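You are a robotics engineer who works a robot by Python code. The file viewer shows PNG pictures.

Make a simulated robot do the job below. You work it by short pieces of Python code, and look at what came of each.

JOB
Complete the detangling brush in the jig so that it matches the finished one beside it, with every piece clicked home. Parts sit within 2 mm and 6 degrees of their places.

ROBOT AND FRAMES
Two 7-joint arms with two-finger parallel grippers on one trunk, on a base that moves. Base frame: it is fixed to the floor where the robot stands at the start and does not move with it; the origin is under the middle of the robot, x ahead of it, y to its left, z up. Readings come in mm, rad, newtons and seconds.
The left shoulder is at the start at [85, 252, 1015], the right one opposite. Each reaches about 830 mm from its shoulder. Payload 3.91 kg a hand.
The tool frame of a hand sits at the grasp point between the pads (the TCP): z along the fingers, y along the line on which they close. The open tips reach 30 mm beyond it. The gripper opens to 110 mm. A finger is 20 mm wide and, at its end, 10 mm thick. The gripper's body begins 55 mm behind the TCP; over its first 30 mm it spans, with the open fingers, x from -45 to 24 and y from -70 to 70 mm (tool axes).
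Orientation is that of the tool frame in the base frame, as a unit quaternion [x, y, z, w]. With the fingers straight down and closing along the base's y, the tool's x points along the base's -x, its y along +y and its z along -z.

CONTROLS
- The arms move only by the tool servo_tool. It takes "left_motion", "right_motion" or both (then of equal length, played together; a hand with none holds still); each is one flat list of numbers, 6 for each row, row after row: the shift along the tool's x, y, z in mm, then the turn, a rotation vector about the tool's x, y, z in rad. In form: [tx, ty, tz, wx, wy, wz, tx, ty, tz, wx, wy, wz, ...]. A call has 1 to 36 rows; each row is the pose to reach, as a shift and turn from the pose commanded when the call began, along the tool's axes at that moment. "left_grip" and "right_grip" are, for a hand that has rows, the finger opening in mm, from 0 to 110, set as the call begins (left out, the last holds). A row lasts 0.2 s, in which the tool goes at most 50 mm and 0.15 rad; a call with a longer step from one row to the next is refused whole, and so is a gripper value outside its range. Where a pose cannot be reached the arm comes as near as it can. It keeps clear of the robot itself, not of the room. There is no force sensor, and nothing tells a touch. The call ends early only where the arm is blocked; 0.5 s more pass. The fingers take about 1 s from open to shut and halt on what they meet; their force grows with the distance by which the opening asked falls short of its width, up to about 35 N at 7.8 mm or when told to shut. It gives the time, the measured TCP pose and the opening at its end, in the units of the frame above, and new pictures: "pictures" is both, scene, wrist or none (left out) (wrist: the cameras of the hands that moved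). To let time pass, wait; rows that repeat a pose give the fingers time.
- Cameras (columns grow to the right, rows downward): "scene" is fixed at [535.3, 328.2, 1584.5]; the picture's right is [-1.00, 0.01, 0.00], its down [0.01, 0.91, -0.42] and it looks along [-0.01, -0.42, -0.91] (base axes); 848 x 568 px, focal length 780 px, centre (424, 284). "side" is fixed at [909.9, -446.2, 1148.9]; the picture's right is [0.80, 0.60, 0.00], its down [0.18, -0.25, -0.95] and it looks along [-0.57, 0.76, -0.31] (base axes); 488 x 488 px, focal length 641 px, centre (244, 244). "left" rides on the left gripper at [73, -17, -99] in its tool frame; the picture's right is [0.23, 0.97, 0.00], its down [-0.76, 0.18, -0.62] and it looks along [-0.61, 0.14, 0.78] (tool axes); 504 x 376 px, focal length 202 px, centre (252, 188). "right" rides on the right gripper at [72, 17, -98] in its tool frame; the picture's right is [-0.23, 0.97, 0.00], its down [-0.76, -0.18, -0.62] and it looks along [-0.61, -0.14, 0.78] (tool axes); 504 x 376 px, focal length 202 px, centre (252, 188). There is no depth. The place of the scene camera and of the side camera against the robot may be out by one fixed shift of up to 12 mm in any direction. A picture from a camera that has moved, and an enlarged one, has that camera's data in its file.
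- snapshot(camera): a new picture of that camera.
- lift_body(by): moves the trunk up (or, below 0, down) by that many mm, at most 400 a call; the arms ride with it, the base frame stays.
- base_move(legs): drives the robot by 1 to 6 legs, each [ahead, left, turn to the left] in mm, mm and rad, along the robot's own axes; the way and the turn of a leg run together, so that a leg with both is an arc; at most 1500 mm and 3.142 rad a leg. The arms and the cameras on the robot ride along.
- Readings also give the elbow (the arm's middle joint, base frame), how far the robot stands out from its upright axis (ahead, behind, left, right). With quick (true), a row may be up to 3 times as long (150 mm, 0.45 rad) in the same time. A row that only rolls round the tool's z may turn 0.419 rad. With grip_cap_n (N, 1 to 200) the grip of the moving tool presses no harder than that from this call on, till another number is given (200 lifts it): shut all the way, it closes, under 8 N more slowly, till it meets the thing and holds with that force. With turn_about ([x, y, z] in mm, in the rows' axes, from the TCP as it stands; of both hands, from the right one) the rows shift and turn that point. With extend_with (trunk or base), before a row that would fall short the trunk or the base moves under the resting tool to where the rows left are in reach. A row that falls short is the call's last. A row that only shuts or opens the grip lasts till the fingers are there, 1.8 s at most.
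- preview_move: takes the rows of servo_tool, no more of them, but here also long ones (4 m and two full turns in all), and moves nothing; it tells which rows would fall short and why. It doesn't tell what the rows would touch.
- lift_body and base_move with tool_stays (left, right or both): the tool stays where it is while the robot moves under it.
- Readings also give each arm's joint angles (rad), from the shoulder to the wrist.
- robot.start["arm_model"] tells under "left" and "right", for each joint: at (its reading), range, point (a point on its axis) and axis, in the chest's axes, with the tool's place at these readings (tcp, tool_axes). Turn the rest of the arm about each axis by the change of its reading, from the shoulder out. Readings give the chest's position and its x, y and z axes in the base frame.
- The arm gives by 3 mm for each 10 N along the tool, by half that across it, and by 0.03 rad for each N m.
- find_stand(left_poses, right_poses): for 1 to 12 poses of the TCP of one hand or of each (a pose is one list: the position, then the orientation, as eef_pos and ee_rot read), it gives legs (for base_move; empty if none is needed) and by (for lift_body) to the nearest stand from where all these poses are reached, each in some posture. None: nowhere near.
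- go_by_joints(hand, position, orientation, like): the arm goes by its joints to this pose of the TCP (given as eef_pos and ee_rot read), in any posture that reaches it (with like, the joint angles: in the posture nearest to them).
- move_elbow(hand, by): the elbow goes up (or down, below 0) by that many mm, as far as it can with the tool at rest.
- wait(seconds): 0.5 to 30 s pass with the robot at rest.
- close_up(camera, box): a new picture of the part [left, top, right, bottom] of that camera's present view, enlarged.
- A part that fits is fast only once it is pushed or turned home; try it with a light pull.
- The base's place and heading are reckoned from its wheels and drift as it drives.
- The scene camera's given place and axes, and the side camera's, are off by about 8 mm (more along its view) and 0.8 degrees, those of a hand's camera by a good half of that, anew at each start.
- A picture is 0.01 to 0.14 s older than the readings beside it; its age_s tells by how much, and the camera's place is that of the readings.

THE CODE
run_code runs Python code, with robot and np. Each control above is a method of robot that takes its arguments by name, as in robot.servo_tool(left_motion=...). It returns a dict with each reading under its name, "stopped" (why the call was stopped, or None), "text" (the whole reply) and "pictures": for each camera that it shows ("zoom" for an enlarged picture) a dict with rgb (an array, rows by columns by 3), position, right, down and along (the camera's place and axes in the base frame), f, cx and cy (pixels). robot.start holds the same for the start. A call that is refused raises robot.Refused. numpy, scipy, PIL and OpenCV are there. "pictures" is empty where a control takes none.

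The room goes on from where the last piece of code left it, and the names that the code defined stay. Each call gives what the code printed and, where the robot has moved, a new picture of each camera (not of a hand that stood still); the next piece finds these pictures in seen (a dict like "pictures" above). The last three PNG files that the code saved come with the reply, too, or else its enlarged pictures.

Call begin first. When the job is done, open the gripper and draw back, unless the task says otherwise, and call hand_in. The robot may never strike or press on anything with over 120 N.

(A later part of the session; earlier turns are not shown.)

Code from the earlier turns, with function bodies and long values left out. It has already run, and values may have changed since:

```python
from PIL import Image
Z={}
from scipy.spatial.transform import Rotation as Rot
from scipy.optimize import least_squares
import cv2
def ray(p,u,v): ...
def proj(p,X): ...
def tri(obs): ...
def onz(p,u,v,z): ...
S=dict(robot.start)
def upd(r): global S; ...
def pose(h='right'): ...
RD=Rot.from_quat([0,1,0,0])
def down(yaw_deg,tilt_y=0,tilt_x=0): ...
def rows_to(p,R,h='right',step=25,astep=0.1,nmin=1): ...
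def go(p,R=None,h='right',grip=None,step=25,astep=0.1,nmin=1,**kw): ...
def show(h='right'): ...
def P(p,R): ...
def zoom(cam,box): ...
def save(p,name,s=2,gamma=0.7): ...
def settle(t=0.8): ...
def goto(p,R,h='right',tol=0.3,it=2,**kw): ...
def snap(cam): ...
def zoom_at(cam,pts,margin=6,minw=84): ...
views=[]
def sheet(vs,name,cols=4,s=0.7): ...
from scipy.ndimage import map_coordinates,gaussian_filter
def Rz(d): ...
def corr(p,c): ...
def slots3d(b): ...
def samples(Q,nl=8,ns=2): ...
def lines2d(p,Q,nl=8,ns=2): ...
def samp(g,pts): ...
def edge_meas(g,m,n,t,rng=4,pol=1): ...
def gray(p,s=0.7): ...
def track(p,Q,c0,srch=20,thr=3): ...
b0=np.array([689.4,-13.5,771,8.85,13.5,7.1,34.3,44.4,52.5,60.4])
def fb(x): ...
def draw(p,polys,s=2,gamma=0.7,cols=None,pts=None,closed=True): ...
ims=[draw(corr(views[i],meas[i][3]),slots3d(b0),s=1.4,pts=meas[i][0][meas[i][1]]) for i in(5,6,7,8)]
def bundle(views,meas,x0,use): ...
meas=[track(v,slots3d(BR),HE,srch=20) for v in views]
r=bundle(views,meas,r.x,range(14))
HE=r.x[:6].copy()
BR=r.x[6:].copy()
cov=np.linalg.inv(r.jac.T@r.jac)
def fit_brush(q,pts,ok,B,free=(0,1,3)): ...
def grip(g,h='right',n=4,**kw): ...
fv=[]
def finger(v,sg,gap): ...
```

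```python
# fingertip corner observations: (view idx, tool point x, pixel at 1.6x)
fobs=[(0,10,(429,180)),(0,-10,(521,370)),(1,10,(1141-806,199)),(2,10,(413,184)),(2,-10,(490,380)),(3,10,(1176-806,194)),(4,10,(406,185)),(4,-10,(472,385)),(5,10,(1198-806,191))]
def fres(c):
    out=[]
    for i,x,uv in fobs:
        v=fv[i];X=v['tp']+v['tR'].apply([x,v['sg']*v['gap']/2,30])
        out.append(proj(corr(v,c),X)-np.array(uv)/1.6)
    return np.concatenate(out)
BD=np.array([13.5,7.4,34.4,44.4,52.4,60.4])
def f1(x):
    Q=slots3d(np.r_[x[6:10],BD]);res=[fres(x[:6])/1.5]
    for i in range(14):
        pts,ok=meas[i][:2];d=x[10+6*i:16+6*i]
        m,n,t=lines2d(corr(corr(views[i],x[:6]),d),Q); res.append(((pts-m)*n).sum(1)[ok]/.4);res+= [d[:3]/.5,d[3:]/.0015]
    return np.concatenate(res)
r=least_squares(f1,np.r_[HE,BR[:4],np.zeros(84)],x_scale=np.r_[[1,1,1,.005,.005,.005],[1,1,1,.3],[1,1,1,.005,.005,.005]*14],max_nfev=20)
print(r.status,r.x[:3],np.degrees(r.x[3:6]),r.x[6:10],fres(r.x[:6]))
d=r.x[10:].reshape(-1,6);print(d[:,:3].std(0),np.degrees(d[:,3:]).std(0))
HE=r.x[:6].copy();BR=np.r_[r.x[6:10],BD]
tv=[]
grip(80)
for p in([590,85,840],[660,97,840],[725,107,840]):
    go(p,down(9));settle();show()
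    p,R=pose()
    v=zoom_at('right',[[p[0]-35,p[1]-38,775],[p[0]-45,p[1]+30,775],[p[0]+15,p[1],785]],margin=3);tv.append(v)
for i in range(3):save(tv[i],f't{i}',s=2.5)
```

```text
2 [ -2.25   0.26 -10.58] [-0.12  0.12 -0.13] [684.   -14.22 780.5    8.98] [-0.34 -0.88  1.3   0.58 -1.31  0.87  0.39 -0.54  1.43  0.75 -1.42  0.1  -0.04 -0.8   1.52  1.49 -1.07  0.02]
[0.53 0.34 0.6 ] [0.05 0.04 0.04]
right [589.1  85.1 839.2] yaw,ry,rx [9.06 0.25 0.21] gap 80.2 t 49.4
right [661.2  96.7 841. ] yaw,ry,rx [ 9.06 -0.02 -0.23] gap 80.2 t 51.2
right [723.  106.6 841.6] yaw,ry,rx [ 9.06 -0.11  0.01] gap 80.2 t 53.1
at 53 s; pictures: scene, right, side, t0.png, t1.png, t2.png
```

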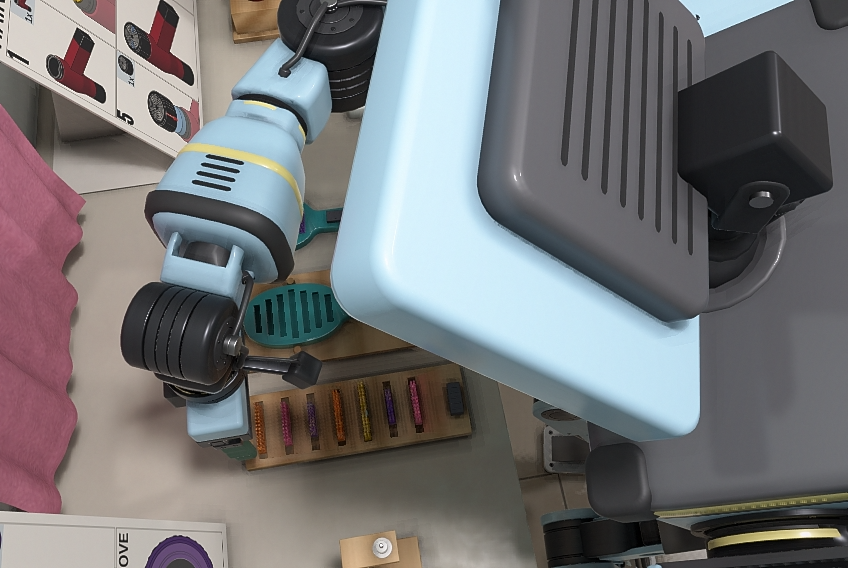

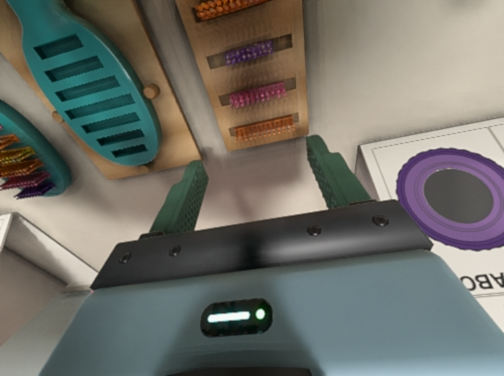

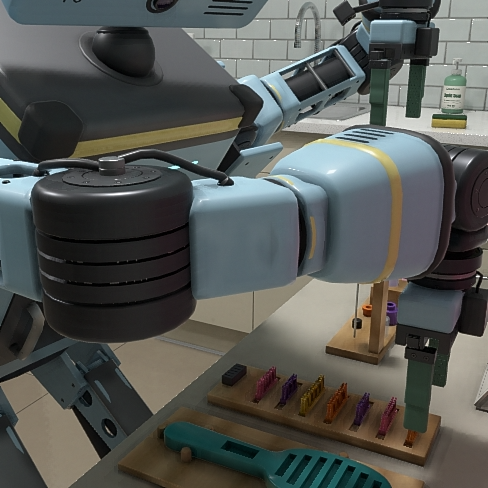

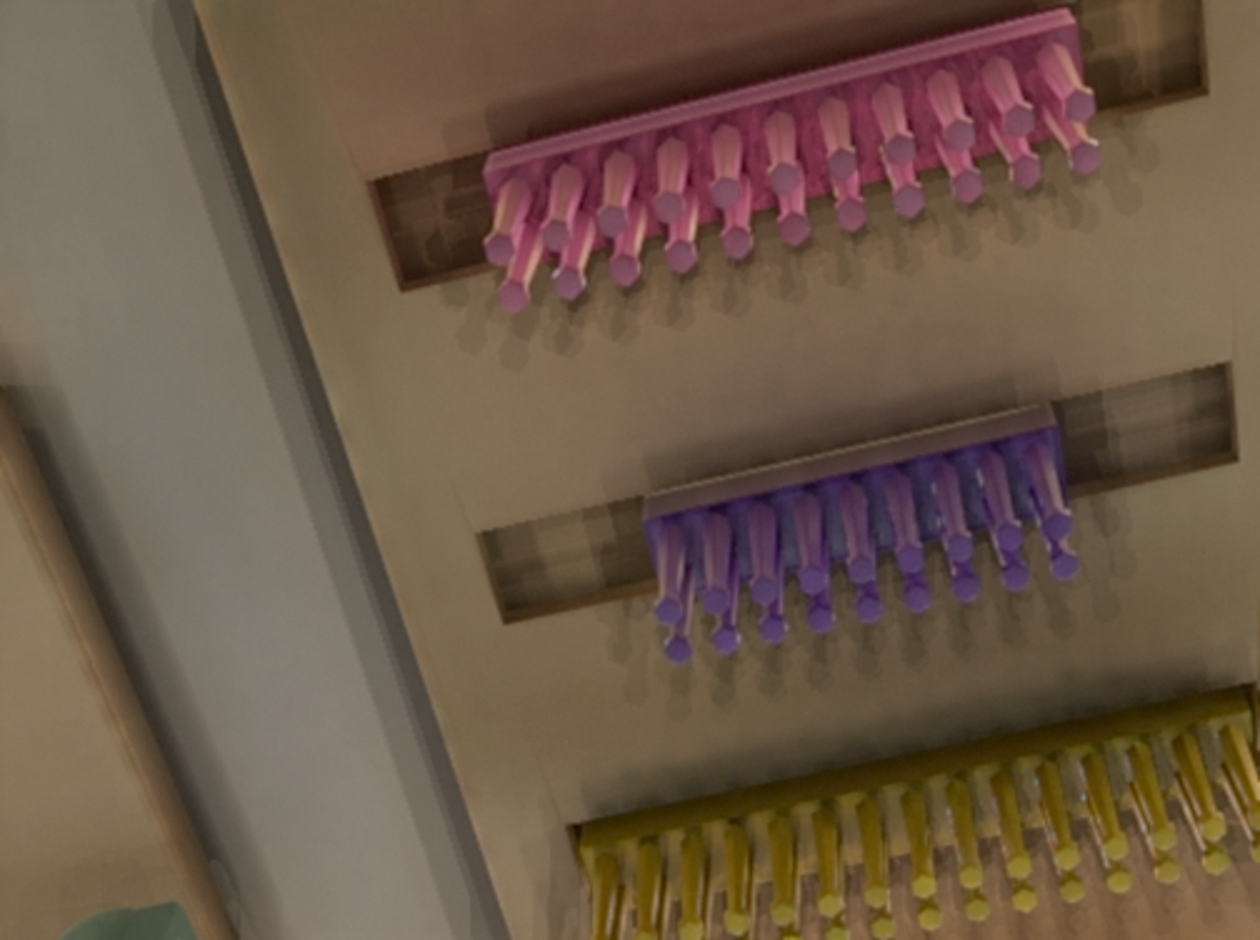

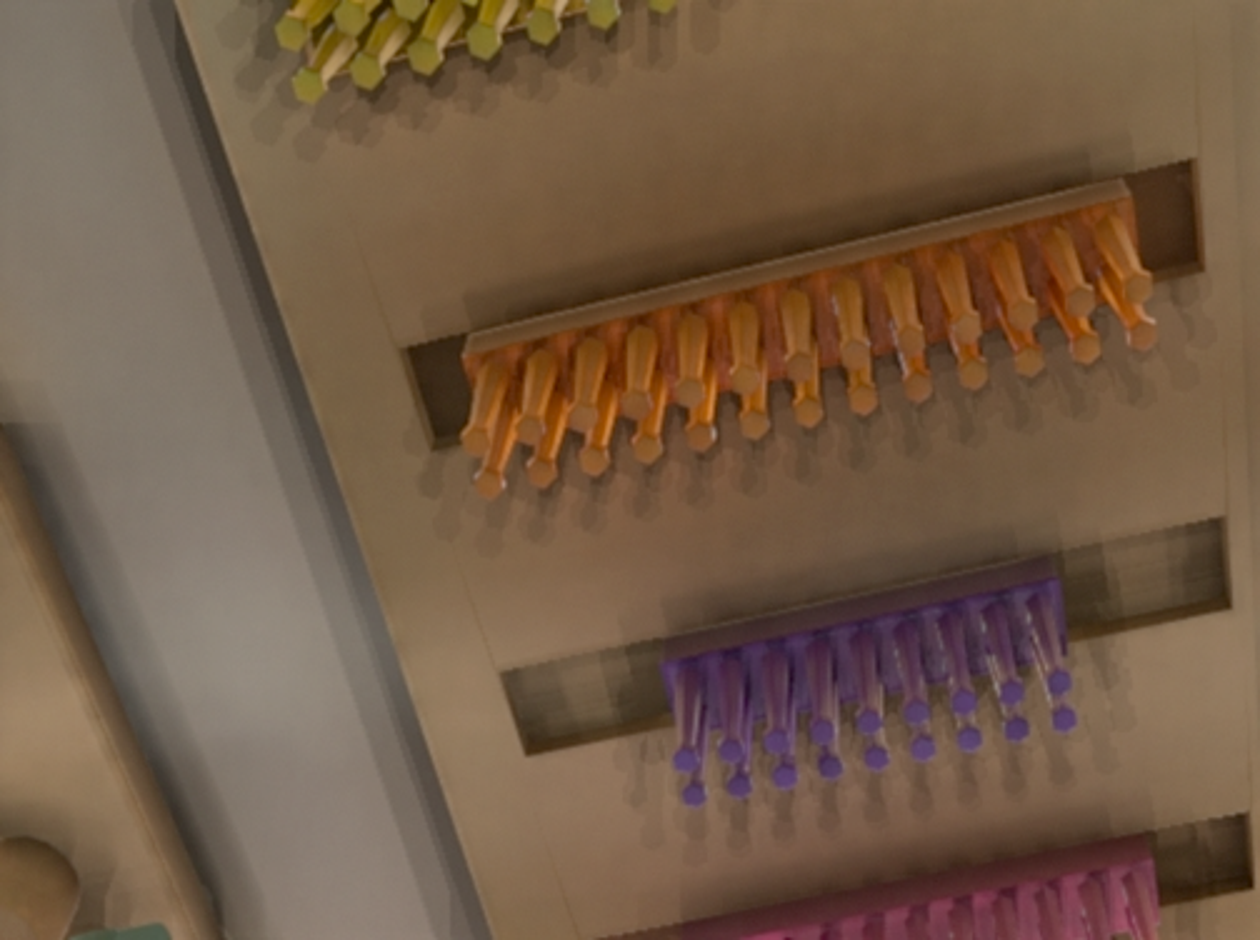

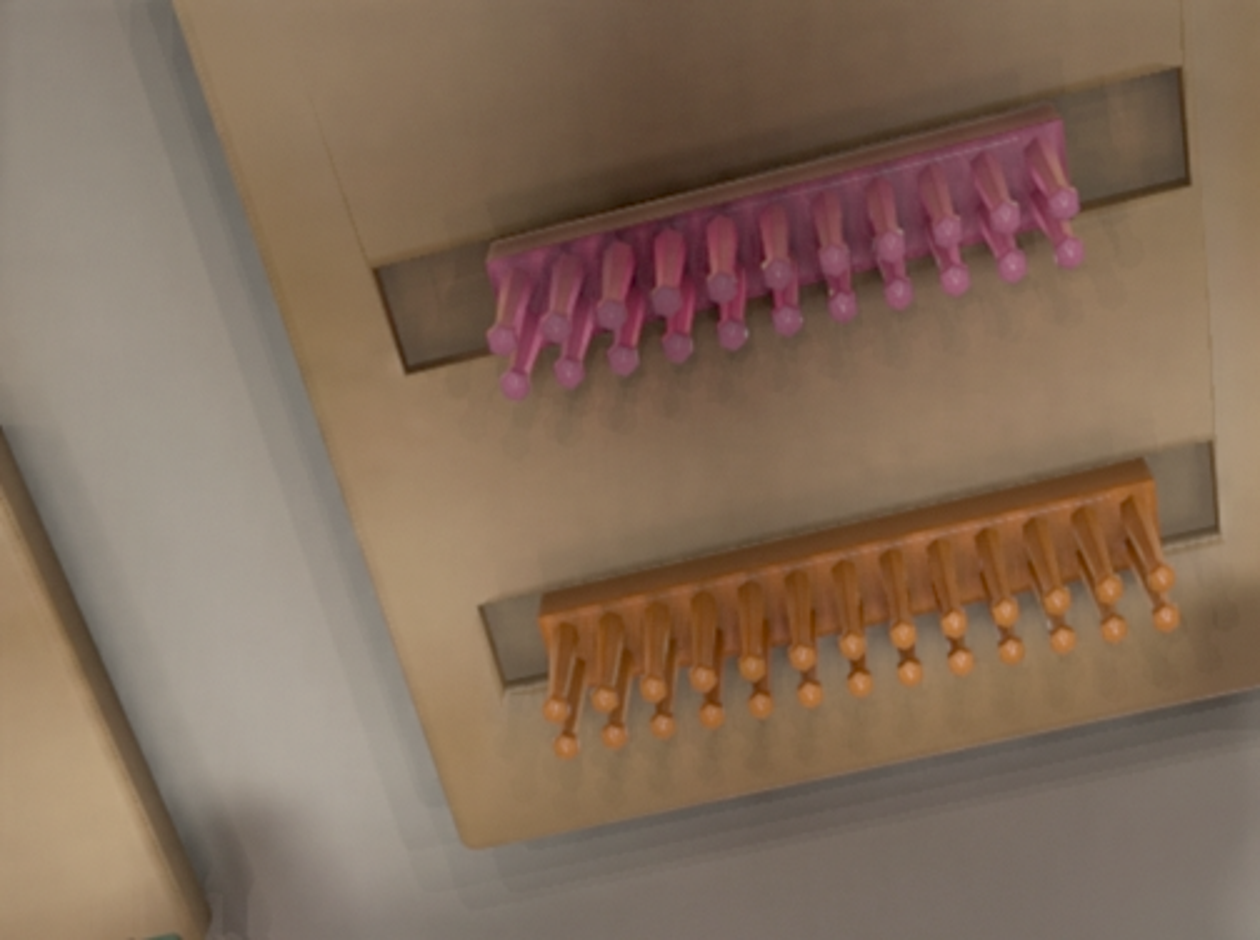

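```python
# groove corner obs: (picture, scale, groove, sx, sy, u, v)
G=[('t0',2.5,0,-1,-1,369,181),('t0',2.5,0,1,-1,400,291),('t0',2.5,0,1,1,1209,94),('t0',2.5,1,-1,-1,478,533),('t0',2.5,1,1,-1,503,623),('t0',2.5,1,1,1,1239,461),('t0',2.5,1,-1,1,1232,360),('t0',2.5,2,-1,-1,567,825),
('t1',2.5,3,-1,-1,402,348),('t1',2.5,3,1,-1,432,450),('t1',2.5,3,-1,1,1196,158),('t1',2.5,3,1,1,1204,270),('t1',2.5,4,-1,-1,499,672),('t1',2.5,4,1,-1,525,755),('t1',2.5,4,-1,1,1225,516),('t1',2.5,4,1,1,1231,608),
('t2',2.5,5,-1,-1,372,268),('t2',2.5,5,1,-1,405,375),('t2',2.5,5,-1,1,1183,66),('t2',2.5,5,1,1,1190,184),('t2',2.5,6,-1,-1,477,606),('t2',2.5,6,1,-1,504,694),('t2',2.5,6,-1,1,1215,439),('t2',2.5,6,1,1,1221,540),
('z2',1,0,1,-1,602,149),('z2',1,0,-1,-1,628,146),('z2',1,0,1,1,632,338),('z2',1,0,-1,1,659,335),('z2',1,1,1,-1,517,162),('z2',1,1,-1,-1,542,159),('z2',1,4,1,-1,259,204),('z2',1,4,-1,-1,285,201),('z2',1,4,1,1,279,395),('z2',1,5,1,-1,172,218),('z2',1,5,1,1,189,411),('z2',1,6,1,1,100,425),
('s1',2,0,-1,-1,387,464),('s1',2,0,1,-1,432,477),('s1',2,0,1,1,609,285),('s1',2,1,-1,-1,555,513),('s1',2,1,1,1,776,328),('s1',2,2,-1,-1,736,563),('s1',2,2,1,-1,789,578),
('s2',2,3,-1,-1,58,483),('s2',2,3,1,-1,116,498),('s2',2,3,1,1,262,285),('s2',2,4,-1,-1,249,538),('s2',2,4,1,-1,311,555),('s2',2,4,1,1,446,335),('s2',2,5,-1,-1,452,597),('s2',2,5,1,-1,516,614),('s2',2,5,1,1,635,385),('s2',2,6,-1,-1,661,657),('s2',2,6,1,-1,727,675),('s2',2,6,1,1,832,436)]
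Bo=[('z1',1,0,-1,1,386,305),('z1',1,0,1,1,364,308),('z1',1,3,-1,1,268,360),('z1',1,3,1,1,246,363),('z1',1,6,1,-1,113,252),('z1',1,6,1,1,121,346),('z1',1,3,1,-1,229,199),('z1',1,0,-1,-1,375,211),
('s1',2,0,-1,1,675,850),('s1',2,0,1,1,728,866),('s2',2,3,-1,1,155,754),('s2',2,3,1,1,210,770),('s2',2,6,-1,1,445,917),('s2',2,6,1,1,505,934),('s2',2,4,1,1,307,821),('s3',2,0,-1,-1,890,901)]
for i in range(3): Z[f't{i}']=tv[i]
def cam_of(k,x):
    if k[0]=='z': return corr(Z[k],x[0:6])
    if k[0]=='s': return corr(Z[k],x[6:12])
    i=int(k[1]);q=corr(Z[k],HE);q['position']=q['position']+x[19+3*i:22+3*i];return q
def trayp(T,i,x,y,z=0): return T[:3]+Rz(T[3])@np.array([(i-3)*T[4]+x,y,z])
def f2(x):
    T=x[12:19];res=[x[0:3]/12,x[3:6]/.015,x[6:9]/12,x[9:12]/.015,x[19:28]/.5];Q=slots3d(BR)
    for k,s,i,sx,sy,u,v in G: res.append((proj(cam_of(k,x),trayp(T,i,sx*T[5]/2,sy*T[6]/2))-np.array([u,v])/s)/.7)
    for k,s,i,sx,sy,u,v in Bo: res.append((proj(cam_of(k,x),Q[i][{(-1,-1):0,(-1,1):1,(1,1):2,(1,-1):3}[sx,sy]])-np.array([u,v])/s)/.7)
    return np.concatenate(res)
r=least_squares(f2,np.r_[np.zeros(12),[630,95,770,9,27,8,62],np.zeros(9)],x_scale='jac',loss='soft_l1')
X2=r.x;print(X2[:3],np.degrees(X2[3:6]),X2[6:9],np.degrees(X2[9:12]));print(X2[12:19],X2[19:]);print(np.round(r.fun[21:],1))
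CS=X2[:6].copy();CD=X2[6:12].copy();TR=X2[12:19].copy()
def intray(X): return Rz(TR[3]).T@(X-TR[:3])
def t2(*o):
    X,e=tri([(cam_of(k,X2),u/s,v/s) for k,s,u,v in o]);return X,e
for nm,o in [('ball n-l',[('t1',2.5,685,758),('s2',2,316,365)]),('ball f-l',[('t1',2.5,694,793),('s2',2,338,371)]),('ball n-r',[('t1',2.5,1058,681),('s2',2,381,263)]),('ball f-r',[('t1',2.5,1064,717),('s2',2,404,269)]),('base nl',[('t1',2.5,661,661),('s2',2,292,461)]),
  ('pad',[('z2',1,777,163),('s1',2,163,268)]),('pad',[('z2',1,735,168),('s1',2,243,289)]),('pad',[('z2',1,749,265),('s1',2,350,196)]),('pad',[('z2',1,793,260),('s1',2,275,176)])]:
    X,e=t2(*o);print(nm,X,intray(X),e)
def inbrush(X): return Rz(BR[3]).T@(X-BR[:3])
for o in [[('z1',1,559,211),('s1',2,153,815)],[('z1',1,457,226),('s1',2,402,893)],[('z1',1,462,265),('s1',2,447,830)],[('z1',1,564,249),('s1',2,208,754)]]:
    X,e=t2(*o);print('padslot',X,inbrush(X),e)
# vertical drops seen from side camera
def drop(k,s,X,u,v):
    q=cam_of(k,X2);r=least_squares(lambda d:proj(q,X-[0,0,d[0]])-np.array([u,v])/s,[3.]);return r.x,r.fun
print('slot depth',drop('s2',2,slots3d(BR)[3][1],154,789))
print('groove depth',drop('s2',2,trayp(TR,4,TR[5]/2,TR[6]/2),445,350))
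print('pad h',drop('s1',2,t2(('z2',1,735,168),('s1',2,243,289))[0],241,347))
print('strip h',drop('s2',2,t2(('t1',2.5,661,661),('s2',2,292,461))[0],290,498))
print('padslot depth',drop('s1',2,t2(('z1',1,564,249),('s1',2,208,754))[0],207,791))
```

```text
[ 3.26 -2.84 -9.52] [-0.06 -0.58 -0.15] [-1.39 -3.58  3.96] [ 0.23  0.14 -0.43]
[628.95 103.72 770.76   8.94  28.02   8.24  62.78] [ 0.29 -0.78 -0.02 -1.21 -0.06  0.4  -0.98  0.25 -0.29]
[-0.6 -0.4  1.2  0.1  0.3  0.1 -0.9 -0.3  0.9  0.4  0.1  0.4 -0.5  0.7 -0.5 -0.6 -1.2 -0.1 -0.4 -0.3 -0.1 -0.2  0.5  0.3  0.4 -0.2  0.4  0.5 -0.3 -0.2  0.5
  0.2 -0.1 -0.4 -0.  -0.6 -0.2  0.1  1.3  0.4  0.1  0.1  0.2 -0.1 -1.   1.3  0.1 -1.2  0.2  0.7 -1.2 -0.7  1.2 -0.6 -0.6 -2.4 -0.2  1.7 -0.1  0.2 -0.2  0.7
 -1.1 -0.8 -0.2  1.2  0.2  0.5  0.7 -0.6 -0.5  0.5 -4.  -1.3 -0.1 -0.2  1.1 -0.   0.1 -0.5  0.3  0.5 -0.7  0.8  0.1  1.2  0.2 -0.1 -1.1  0.7 -0.   0.5  2.1
  0.4 -0.6  0.2 -0.3 -0.6  0.6 -0.4 -1.8 -0.1  0.5 -0.6  0.5 -0.3 -1.6 -0.2  0.5  0.1  0.6 -0.5  0.4  0.1  1.1 -0.4  0.5  0.3 -0.2 -0.5 -0.9  0.   1.  -0.6
 -0.4  0.8 -0.4 -0.4  0.8  0.6 -0.4 -0.9  1.1  0.4 -1.  -1.2  0.3  0.6  0.1  0.7  0.7 -0.2]
ball n-l [657.39  92.94 789.51] [ 26.42 -15.06  18.75] [0.0, 0.0]
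ball f-l [660.51  93.42 789.52] [ 29.58 -15.07  18.76] [0.02, 0.02]
ball n-r [652.63 122.52 789.64] [26.32 14.9  18.87] [0.06, 0.06]
ball f-r [655.85 123.16 789.5 ] [29.59 15.03 18.73] [0.02, 0.02]
base nl [655.7   90.86 774.7 ] [ 24.43 -16.86   3.94] [0.08, 0.08]
pad [498.45  68.84 781.72] [-134.33  -14.18   10.96] [0.2, 0.2]
pad [512.15  70.64 782.09] [-120.52  -14.53   11.33] [0.07, 0.07]
pad [508.51 102.7  782.77] [-119.13   17.71   12.01] [0.21, 0.21]
pad [494.74 101.2  782.44] [-132.98   18.37   11.67] [0.33, 0.33]
padslot [580.94 -37.67 780.18] [-105.46   -7.07   -0.32] [0.16, 0.16]
padslot [615.38 -32.14 780.71] [-70.57  -6.99   0.22] [0.41, 0.41]
padslot [612.88 -18.17 780.6 ] [-70.86   7.21   0.11] [0.08, 0.08]
padslot [578.94 -23.62 780.48] [-105.23    7.12   -0.02] [0.03, 0.03]
slot depth (array([5.26]), array([-0.9 , -0.05]))
groove depth (array([2.65]), array([-0.36, -0.03]))
pad h (array([9.95]), array([0.7, 0. ]))
strip h (array([5.87]), array([-0.57, -0.04]))
padslot depth (array([5.57]), array([0.37, 0.  ]))
at 53 s; pictures: none, as the robot has not moved
```

```python
RB=Rz(BR[3])
def camM(q): return np.stack([q['right'],q['down'],q['along']],1)
_v=views[0]
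# nominal camera in tool frame, averaged over views
_Rs=Rot.from_matrix([v['tR'].as_matrix().T@camM(corr(v,np.zeros(6))) for v in views]).mean().as_matrix()
_ts=np.mean([v['tR'].inv().apply(v['position']-v['tp']) for v in views],0)
print(_ts,np.std([v['tR'].inv().apply(v['position']-v['tp']) for v in views],0))
Rtc=_Rs@Rot.from_rotvec(HE[3:]).as_matrix(); ttc=_ts+_Rs@HE[:3]; print(ttc)
def tool_of(q):
    R=camM(q)@Rtc.T; return q['position']-R@ttc,R
def locate(v,idx=range(7),srch=12):
    # camera pose from brush slots: position free, orientation with prior
    Q=slots3d(BR)[list(idx)];g=gray(v);q0=corr(v,HE);m,n,t=lines2d(q0,Q);g2=gaussian_filter(g,1.5)
    best=(-1e9,)
    for dx in range(-srch,srch+1,2):
        for dy in range(-srch,srch+1,2):
            mm=m+[dx,dy]; sc=(samp(g2,mm+2*n)-samp(g2,mm-2*n)).sum()
            if sc>best[0]: best=(sc,dx,dy)
    sh=np.array(best[1:]);c=np.zeros(6)
    for rng in(5,3,2):
        m,n,t=lines2d(corr(q0,c),Q,12,3)
        pts,st,ok=edge_meas(g,m+sh,n,t,rng);ok&=st>3;sh=0
        def f(c):
            m,n,t=lines2d(corr(q0,c),Q,12,3);return np.r_[((pts-m)*n).sum(1)[ok]/.3,c[:3]/1.,c[3:]/.001]
        r=least_squares(f,c,loss='cauchy',x_scale=[1,1,1,.005,.005,.005]);c=r.x
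    q=corr(q0,c);q['n']=int(ok.sum());q['med']=float(np.median(abs(r.fun[:-6]))*.3);q['pts']=pts[ok];return q
def step(d,w=(0,0,0),h='right',n=1,**kw):
    # d,w in brush axes (mm, deg), relative to commanded pose
    R=pose(h)[1];dd=R.inv().apply(RB@np.array(d,float));ww=R.inv().apply(RB@np.radians(w))
    return upd(robot.servo_tool(**{h+'_motion':[float(x) for i in range(1,n+1) for x in np.r_[dd,ww]*i/n]},**kw))
def toolB(q):
    p,R=tool_of(q);e=np.degrees(Rot.from_matrix(RB.T@R@RD.as_matrix().T).as_rotvec());return inbrush(p+R@[0,0,30]),e
go([684,-14,835],down(9));settle()
for d in [(0,0,0),(.2,0,0),(.2,0,0),(.2,0,0),(-.2,0,0),(-.2,0,0),(0,.2,0),(0,.2,0),(0,-.2,0),(0,-.2,0),(0,0,-.5),(0,0,-.5),(0,0,-2),(0,0,1)]:
    step(d);settle(0.5)
    q=locate(zoom_at('right',slots3d(BR),margin=3));p,R=pose()
    print(d,*toolB(q),q['n'],round(q['med'],2),'read',inbrush(p+R.apply([0,0,30])))
```

```text
[ 72.22  18.01 -97.87] [0.9  1.25 0.74]
[  78.96   17.28 -106.31]
(0, 0, 0) [-0.25  1.69 22.67] [ 0.19 -0.15  0.09] 210 0.1 read [ 1.23  1.07 22.7 ]
(0.2, 0, 0) [-0.28  1.73 22.7 ] [ 0.19 -0.14  0.1 ] 210 0.1 read [ 1.25  1.17 22.7 ]
(0.2, 0, 0) [ 0.73  1.55 22.63] [ 0.19 -0.19  0.1 ] 210 0.1 read [ 0.59  1.47 22.6 ]
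(0.2, 0, 0) [ 0.52  0.67 23.69] [ 0.1  -0.15  0.09] 210 0.1 read [ 0.65  1.87 23.8 ]
(-0.2, 0, 0) [ 0.53  0.66 23.66] [ 0.09 -0.15  0.08] 210 0.09 read [ 0.65  1.87 23.8 ]
(-0.2, 0, 0) [ 0.53  0.67 23.68] [ 0.1  -0.14  0.09] 210 0.1 read [ 0.65  1.87 23.8 ]
(0, 0.2, 0) [ 0.53  0.67 23.67] [ 0.1  -0.14  0.09] 210 0.09 read [ 0.65  1.87 23.8 ]
(0, 0.2, 0) [ 0.53  0.67 23.67] [ 0.09 -0.15  0.09] 210 0.09 read [ 0.65  1.87 23.8 ]
(0, -0.2, 0) [ 0.53  0.67 23.67] [ 0.1  -0.14  0.09] 210 0.09 read [ 0.65  1.87 23.8 ]
(0, -0.2, 0) [ 0.53  0.67 23.67] [ 0.1  -0.14  0.09] 210 0.1 read [ 0.65  1.87 23.8 ]
(0, 0, -0.5) [ 0.5   0.65 22.62] [ 0.12 -0.14  0.09] 210 0.09 read [ 1.51  0.22 23.2 ]
(0, 0, -0.5) [ 0.53  0.65 22.64] [ 0.12 -0.15  0.09] 210 0.1 read [ 1.51  0.22 23.3 ]
(0, 0, -2) [ 0.51  0.68 20.64] [ 0.12 -0.13  0.09] 210 0.1 read [ 0.45 -0.02 21.  ]
(0, 0, 1) [ 0.52  0.71 21.71] [ 0.15 -0.14  0.09] 210 0.1 read [ 1.55  0.51 21.7 ]
at 68 s; pictures: scene, right, side, 193_zoom.png, 197_zoom.png, 201_zoom.png
```

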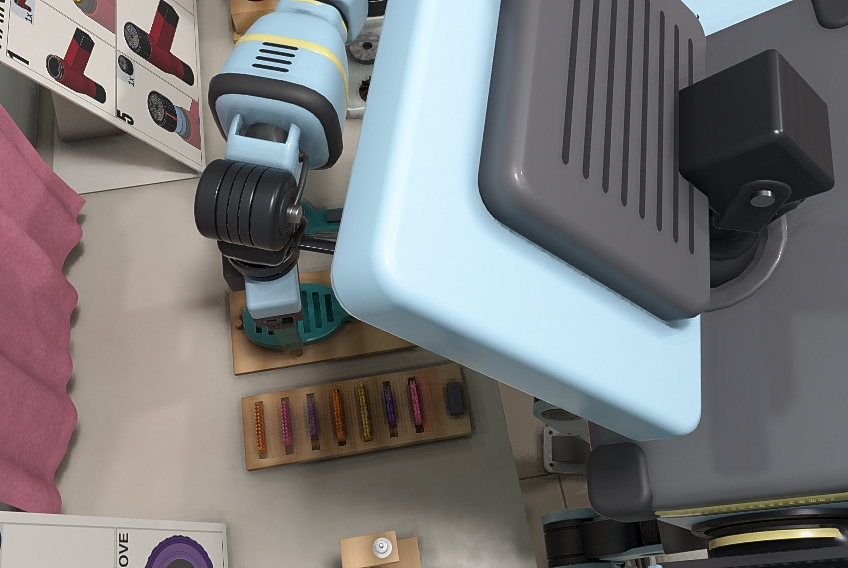

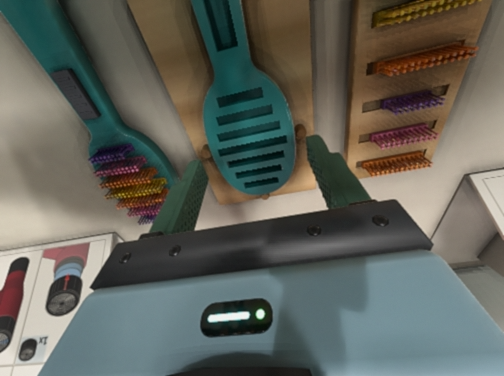

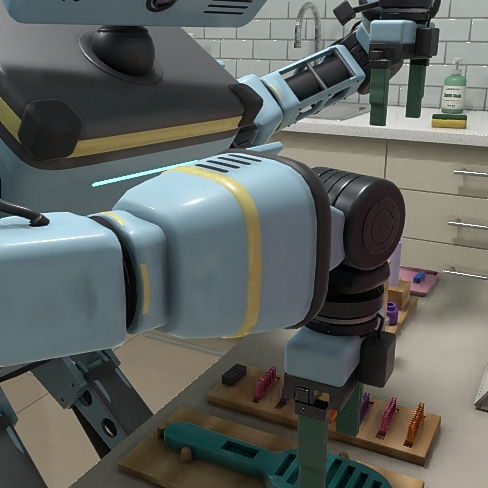

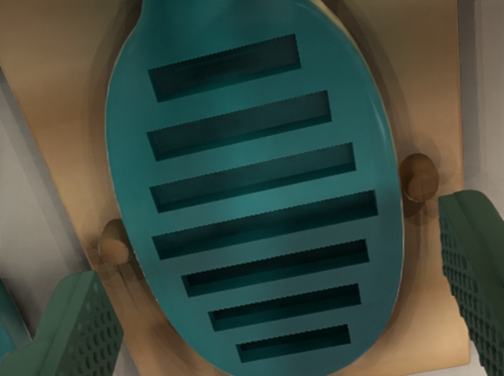

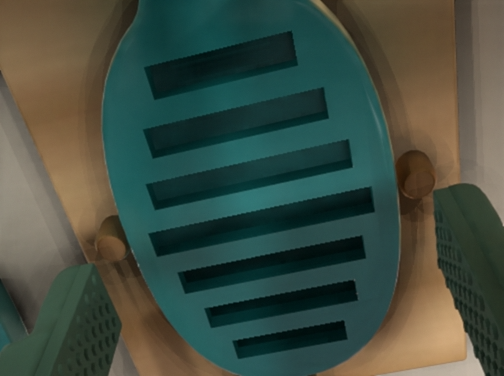

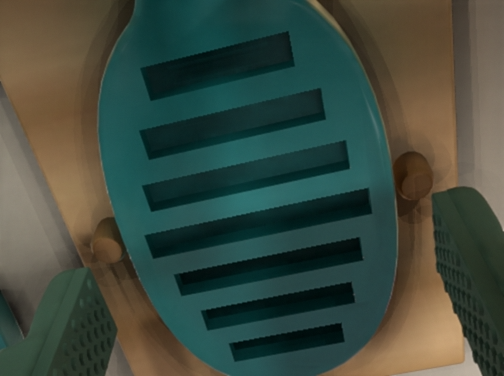

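```python
def camtool(v,t=None,R=None):
    q=dict(v);q['position']=ttc if t is None else t;q['right'],q['down'],q['along']=(Rtc if R is None else R).T;return q
def ff(x):
    R=Rtc@Rot.from_rotvec(x[3:]).as_matrix()
    return np.r_[np.concatenate([proj(camtool(fv[i],x[:3],R),[xx,fv[i]['sg']*fv[i]['gap']/2,30])-np.array(uv)/1.6 for i,xx,uv in fobs])/1.2,x[3:]/.002]
r=least_squares(ff,np.r_[ttc,0,0,0],x_scale='jac');print(ttc,r.x[:3],np.degrees(r.x[3:]),r.fun)
ttc=r.x[:3].copy();Rtc=Rtc@Rot.from_rotvec(r.x[3:]).as_matrix()
def stepW(d,w=(0,0,0),**kw): return step(RB.T@np.array(d,float),RB.T@np.array(w,float),**kw)
def rep(tag):
    q=locate(zoom_at('right',slots3d(BR),margin=3));p,R=tool_of(q);e=np.degrees(Rot.from_matrix(R@RD.as_matrix().T).as_rotvec())
    print(tag,p,e,'read',pose()[0],'campos err',q['position']-corr(q|{k:lastv[k] for k in('position','right','down','along')},HE)['position'] if False else '')
rep('start')
for d in [(.25,0,0)]*8+[(-.25,0,0)]*4+[(0,.6,0)]*3+[(0,-.4,0)]*3:
    stepW(d);settle(0.5);rep(d)
for w in [(0,0,.15)]*5+[(0,.2,0)]*5+[(0,-.5,0)]*2+[(.3,0,0)]*3:
    stepW((0,0,0),w);settle(0.5);rep(('w',w))
save(Z['t0'],'a',s=.2)
```

```text
[  78.96   17.28 -106.31] [  78.74   16.45 -105.62] [-0.02  0.03 -0.01] [-0.94 -0.84  0.68  0.42  0.09  0.42 -0.16 -0.55  0.93  0.59 -0.58 -0.16 -0.34 -0.79  1.15  1.22 -0.59 -0.18 -0.21  0.23 -0.09]
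start [683.95 -12.81 832.86] [ 0.15 -0.1   9.05] read [685.4 -13.6 832.2] campos err 
(0.25, 0, 0) [683.94 -12.81 832.77] [ 0.13 -0.12  9.04] read [685.3 -13.6 832.2] campos err 
(0.25, 0, 0) [684.95 -12.84 832.76] [ 0.16 -0.13  9.05] read [685.6 -13.5 831.9] campos err 
(0.25, 0, 0) [684.94 -12.81 832.75] [ 0.14 -0.14  9.05] read [685.5 -13.5 832. ] campos err 
(0.25, 0, 0) [684.95 -12.84 832.76] [ 0.14 -0.14  9.05] read [685.6 -13.5 832. ] campos err 
(0.25, 0, 0) [684.95 -12.85 832.76] [ 0.15 -0.14  9.05] read [685.6 -13.5 832. ] campos err 
(0.25, 0, 0) [684.94 -12.83 832.77] [ 0.14 -0.13  9.05] read [685.6 -13.5 832. ] campos err 
(0.25, 0, 0) [684.94 -12.83 832.78] [ 0.14 -0.13  9.05] read [685.6 -13.5 832. ] campos err 
(0.25, 0, 0) [684.94 -12.84 832.76] [ 0.15 -0.14  9.05] read [685.6 -13.5 832. ] campos err 
(-0.25, 0, 0) [685.95 -12.88 832.78] [ 0.22 -0.1   9.08] read [687.7 -14.5 830.8] campos err 
(-0.25, 0, 0) [685.94 -12.89 832.8 ] [ 0.22 -0.1   9.07] read [687.6 -14.5 830.9] campos err 
(-0.25, 0, 0) [684.91 -12.81 832.72] [ 0.13 -0.16  9.05] read [685.5 -13.9 831.4] campos err 
(-0.25, 0, 0) [684.92 -12.82 832.73] [ 0.13 -0.15  9.04] read [685.6 -13.9 831.4] campos err 
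(0, 0.6, 0) [684.91 -12.79 832.74] [ 0.13 -0.15  9.05] read [685.5 -13.8 831.4] campos err 
(0, 0.6, 0) [684.97 -11.75 832.78] [ 0.15 -0.11  9.05] read [687.1 -12.4 831.8] campos err 
(0, 0.6, 0) [684.95 -10.76 832.77] [ 0.17 -0.14  9.05] read [685.6 -10.5 831.6] campos err 
(0, -0.4, 0) [684.91 -11.79 832.68] [ 0.2  -0.18  9.07] read [684.6 -13.2 831.3] campos err 
(0, -0.4, 0) [684.94 -11.81 832.72] [ 0.19 -0.17  9.06] read [684.7 -13.2 831.3] campos err 
(0, -0.4, 0) [684.93 -11.78 832.73] [ 0.19 -0.17  9.07] read [684.7 -13.2 831.3] campos err 
('w', (0, 0, 0.15)) [684.93 -11.78 832.73] [ 0.19 -0.17  9.07] read [684.7 -13.2 831.3] campos err 
('w', (0, 0, 0.15)) [684.93 -11.78 832.72] [ 0.19 -0.16  9.07] read [684.7 -13.2 831.3] campos err 
('w', (0, 0, 0.15)) [684.92 -12.73 832.72] [ 0.11 -0.14  9.05] read [686.4 -13.  832.5] campos err 
('w', (0, 0, 0.15)) [684.91 -12.79 832.69] [ 0.17 -0.14  9.56] read [686.4 -13.  832.5] campos err 
('w', (0, 0, 0.15)) [684.91 -12.77 832.71] [ 0.16 -0.14  9.55] read [686.4 -13.  832.5] campos err 
('w', (0, 0.2, 0)) [684.96 -12.2  832.36] [ 0.16 -0.15  9.56] read [685.4 -13.5 832.4] campos err 
('w', (0, 0.2, 0)) [685.23 -12.18 832.4 ] [0.21 0.39 9.55] read [685.6 -13.5 832.4] campos err 
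('w', (0, 0.2, 0)) [685.21 -12.13 832.39] [0.2  0.39 9.56] read [685.6 -13.5 832.4] campos err 
('w', (0, 0.2, 0)) [684.51 -12.19 832.43] [0.33 0.87 9.58] read [685.  -11.9 831. ] campos err 
('w', (0, 0.2, 0)) [684.48 -12.16 832.4 ] [0.33 0.87 9.58] read [685.  -11.9 831. ] campos err 
('w', (0, -0.5, 0)) [684.89 -11.63 832.42] [0.25 0.36 9.57] read [685.9 -12.5 830.9] campos err 
('w', (0, -0.5, 0)) [684.62 -11.62 832.44] [ 0.17 -0.15  9.57] read [685.7 -12.6 830.9] campos err 
('w', (0.3, 0, 0)) [684.62 -11.6  832.44] [ 0.17 -0.14  9.57] read [685.7 -12.5 830.9] campos err 
('w', (0.3, 0, 0)) [684.61 -11.91 832.42] [ 0.68 -0.2   9.57] read [685.6 -12.8 830.9] campos err 
('w', (0.3, 0, 0)) [684.63 -11.91 832.43] [ 0.67 -0.2   9.57] read [685.7 -12.8 830.9] campos err
at 96 s; pictures: scene, side, a.png
```

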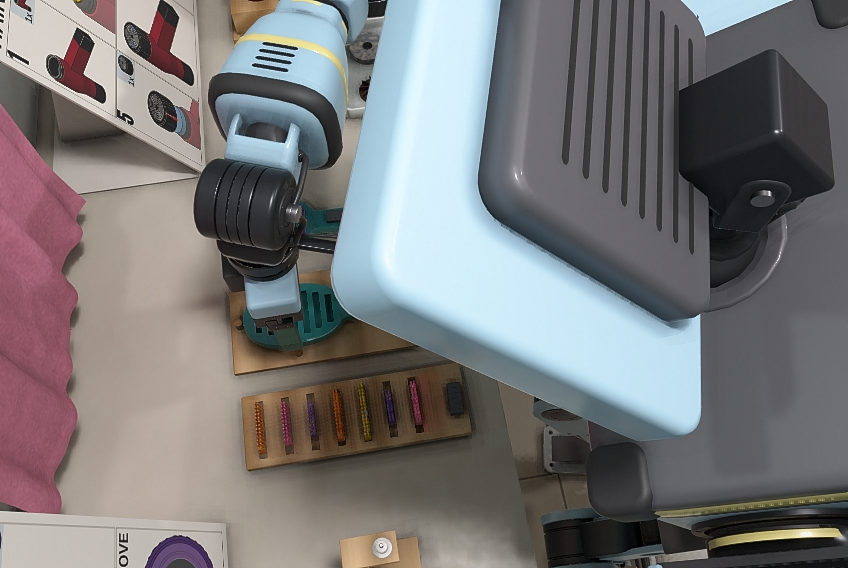

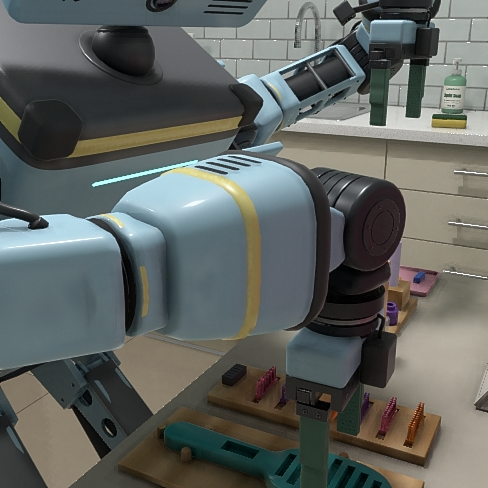

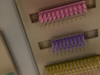

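```python
def rep(tag):
    q=locate(zoom_at('right',slots3d(BR),margin=3));p,R=tool_of(q);e=np.degrees(Rot.from_matrix(R@RD.as_matrix().T).as_rotvec())
    print(tag,'tip',p+R@[0,0,30],e,'read',pose()[0],'elb',S['right_elbow'],'chest',S['chest position'])
    return p,R
go([684,-14,860],down(9));settle();rep('up')
for by in(5,5,10,-20):
    r=upd(robot.move_elbow(hand='right',by=by));settle(.5);rep(('elbow',by))
q=[float(x) for x in down(9).as_quat()]
for dx in(0,.3,.6,.9):
    try:
        r=upd(robot.go_by_joints(hand='right',position=[684+dx,-14,860],orientation=q,like=S['right_joint angles']));settle(.5);rep(('joints',dx))
    except Exception as e: print(e)
for d in[(0,0,-2),(0,0,-3),(0,0,-5),(0,0,-5),(0,0,-5)]:
    stepW(d);settle(.5);rep(d)
save(Z['t0'],'a',s=.2)
```

```text
up tip [682.68 -13.42 831.53] [ 0.77 -0.14  9.08] read [682.3 -14.3 860.9] elb [584.6, -309.1, 1037.1] chest [265.4, 82.8, 1032.9]
('elbow', 5) tip [682.68 -13.4  831.55] [ 0.77 -0.15  9.08] read [682.3 -14.3 861. ] elb [584.6, -309.1, 1037.1] chest [265.4, 82.8, 1032.9]
('elbow', 5) tip [682.7  -13.42 831.54] [ 0.77 -0.14  9.07] read [682.4 -14.3 861. ] elb [584.6, -309.1, 1037.1] chest [265.4, 82.8, 1032.9]
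('elbow', 10) tip [683.44 -13.23 831.43] [ 0.59 -0.02  9.09] read [683.8 -15.  861. ] elb [583.3, -306.0, 1057.1] chest [265.7, 83.3, 1031.3]
('elbow', -20) tip [682.59 -13.21 831.87] [ 0.55 -0.03  9.08] read [682.8 -15.4 860.3] elb [585.7, -307.7, 1027.6] chest [265.3, 83.3, 1031.8]
('joints', 0) tip [683.61 -13.16 830.82] [ 0.06 -0.06  9.09] read [684.4 -14.5 859.2] elb [587.3, -307.8, 1026.3] chest [265.3, 83.3, 1031.7]
('joints', 0.3) tip [683.56 -13.15 830.74] [ 0.03 -0.01  9.09] read [684.4 -14.5 859.1] elb [586.7, -302.5, 1019.7] chest [266.1, 83.2, 1032.8]
('joints', 0.6) tip [684.58 -13.2  830.86] [0.14 0.01 9.1 ] read [685.  -13.  859.4] elb [588.3, -307.3, 1012.2] chest [265.4, 83.0, 1027.9]
('joints', 0.9) tip [684.6  -13.2  830.84] [0.14 0.01 9.1 ] read [685.  -13.  859.4] elb [588.3, -307.3, 1012.2] chest [265.4, 83.0, 1027.9]
(0, 0, -2) tip [684.59 -13.13 828.78] [0.03 0.03 9.08] read [685.4 -14.2 858.3] elb [588.8, -304.6, 1011.9] chest [265.4, 83.0, 1027.9]
(0, 0, -3) tip [684.57 -13.19 825.82] [0.09 0.05 9.09] read [684.4 -13.4 855. ] elb [588.7, -303.9, 1012.4] chest [265.4, 83.0, 1027.9]
(0, 0, -5) tip [684.59 -13.21 820.8 ] [0.1  0.01 9.1 ] read [684.6 -13.8 849.2] elb [587.8, -304.3, 1008.5] chest [265.4, 83.0, 1027.9]
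(0, 0, -5) tip [684.52 -13.16 815.76] [ 0.02 -0.03  9.08] read [684.8 -13.8 845. ] elb [587.7, -306.7, 1008.3] chest [265.4, 83.0, 1027.9]
(0, 0, -5) tip [683.5  -13.2  810.83] [0.06 0.03 9.08] read [683.3 -13.5 840.1] elb [586.6, -306.0, 1004.4] chest [265.4, 83.0, 1027.9]
at 112 s; pictures: scene, right, side, a.png
```

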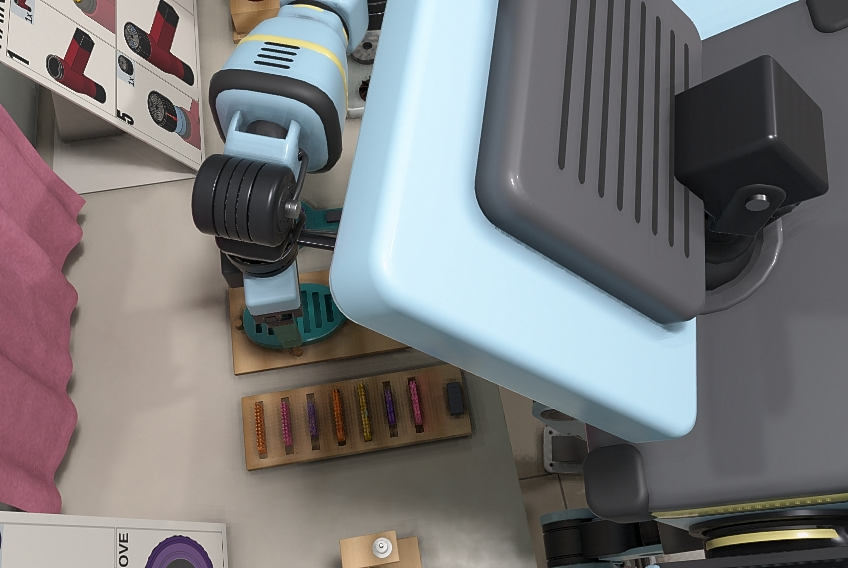

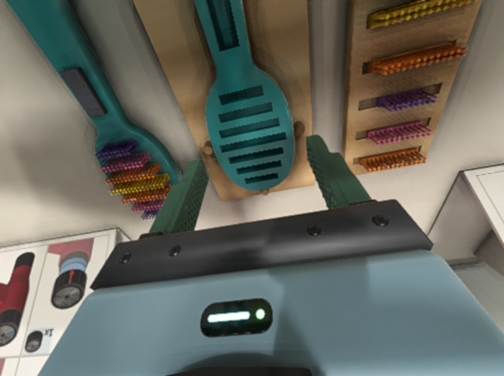

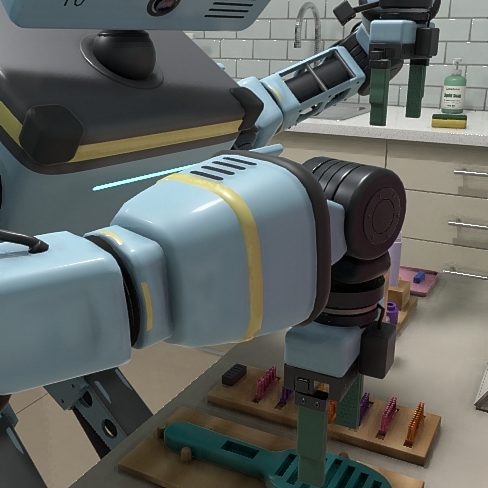

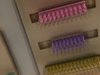

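```python
upd(robot.move_elbow(hand='right',by=40))
RT=Rz(TR[3]);SL=[44,34,60,52,34,44,52];NB={34:9,44:11,52:13,60:15}
GD=3.0;BH=7.0;BZ=21.75;BRAD=1.05
def grooves(T=None):
    T=TR if T is None else T
    return np.array([[trayp(T,i,sx*T[5]/2,sy*T[6]/2) for sx,sy in((-1,-1),(-1,1),(1,1),(1,-1))] for i in range(7)])
def balls(L): return np.array([[x,y,BZ] for x in(-1.6,1.6) for y in np.linspace(-L/2+2,L/2-2,NB[L])])
def strip_polys(L,t,R,z0=0,W=7,H=None):
    H=BH if H is None else H;w=W/2;l=L/2
    Ps=[[[-w,-l,z0],[-w,l,z0],[-w,l,H],[-w,-l,H]],[[-w,-l,H],[-w,l,H],[w,l,H],[w,-l,H]]]
    return [np.array(q)@R.T+t for q in Ps]
def ball_polys(q,L,t,R):
    an=np.linspace(0,2*np.pi,12,endpoint=False);out=[]
    for b in balls(L)@R.T+t:
        d=b-q['position'];d/=np.linalg.norm(d);u=np.cross(d,q['down']);u/=np.linalg.norm(u);v=np.cross(d,u)
        out.append(b+BRAD*(np.cos(an)[:,None]*u+np.sin(an)[:,None]*v))
    return out
gi=1
go(trayp(TR,gi,0,0,30+40),down(9),grip=52);settle()
go(trayp(TR,gi,0,0,30+24),down(9));settle();show()
v=zoom_at('right',grooves()[gi],margin=8);q=corr(v,HE)
t=trayp(TR,gi,0,0,-GD)
Image.fromarray(draw(q,list(grooves()[0:3])+strip_polys(34,t,RT,3)+ball_polys(q,34,t,RT),s=2.5)).save('a.png')
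```

```text
right [573.4  96.3 825.7] yaw,ry,rx [ 9.06  0.   -0.  ] gap 52.4 t 117.1
at 117 s; pictures: scene, right, side, a.png
```

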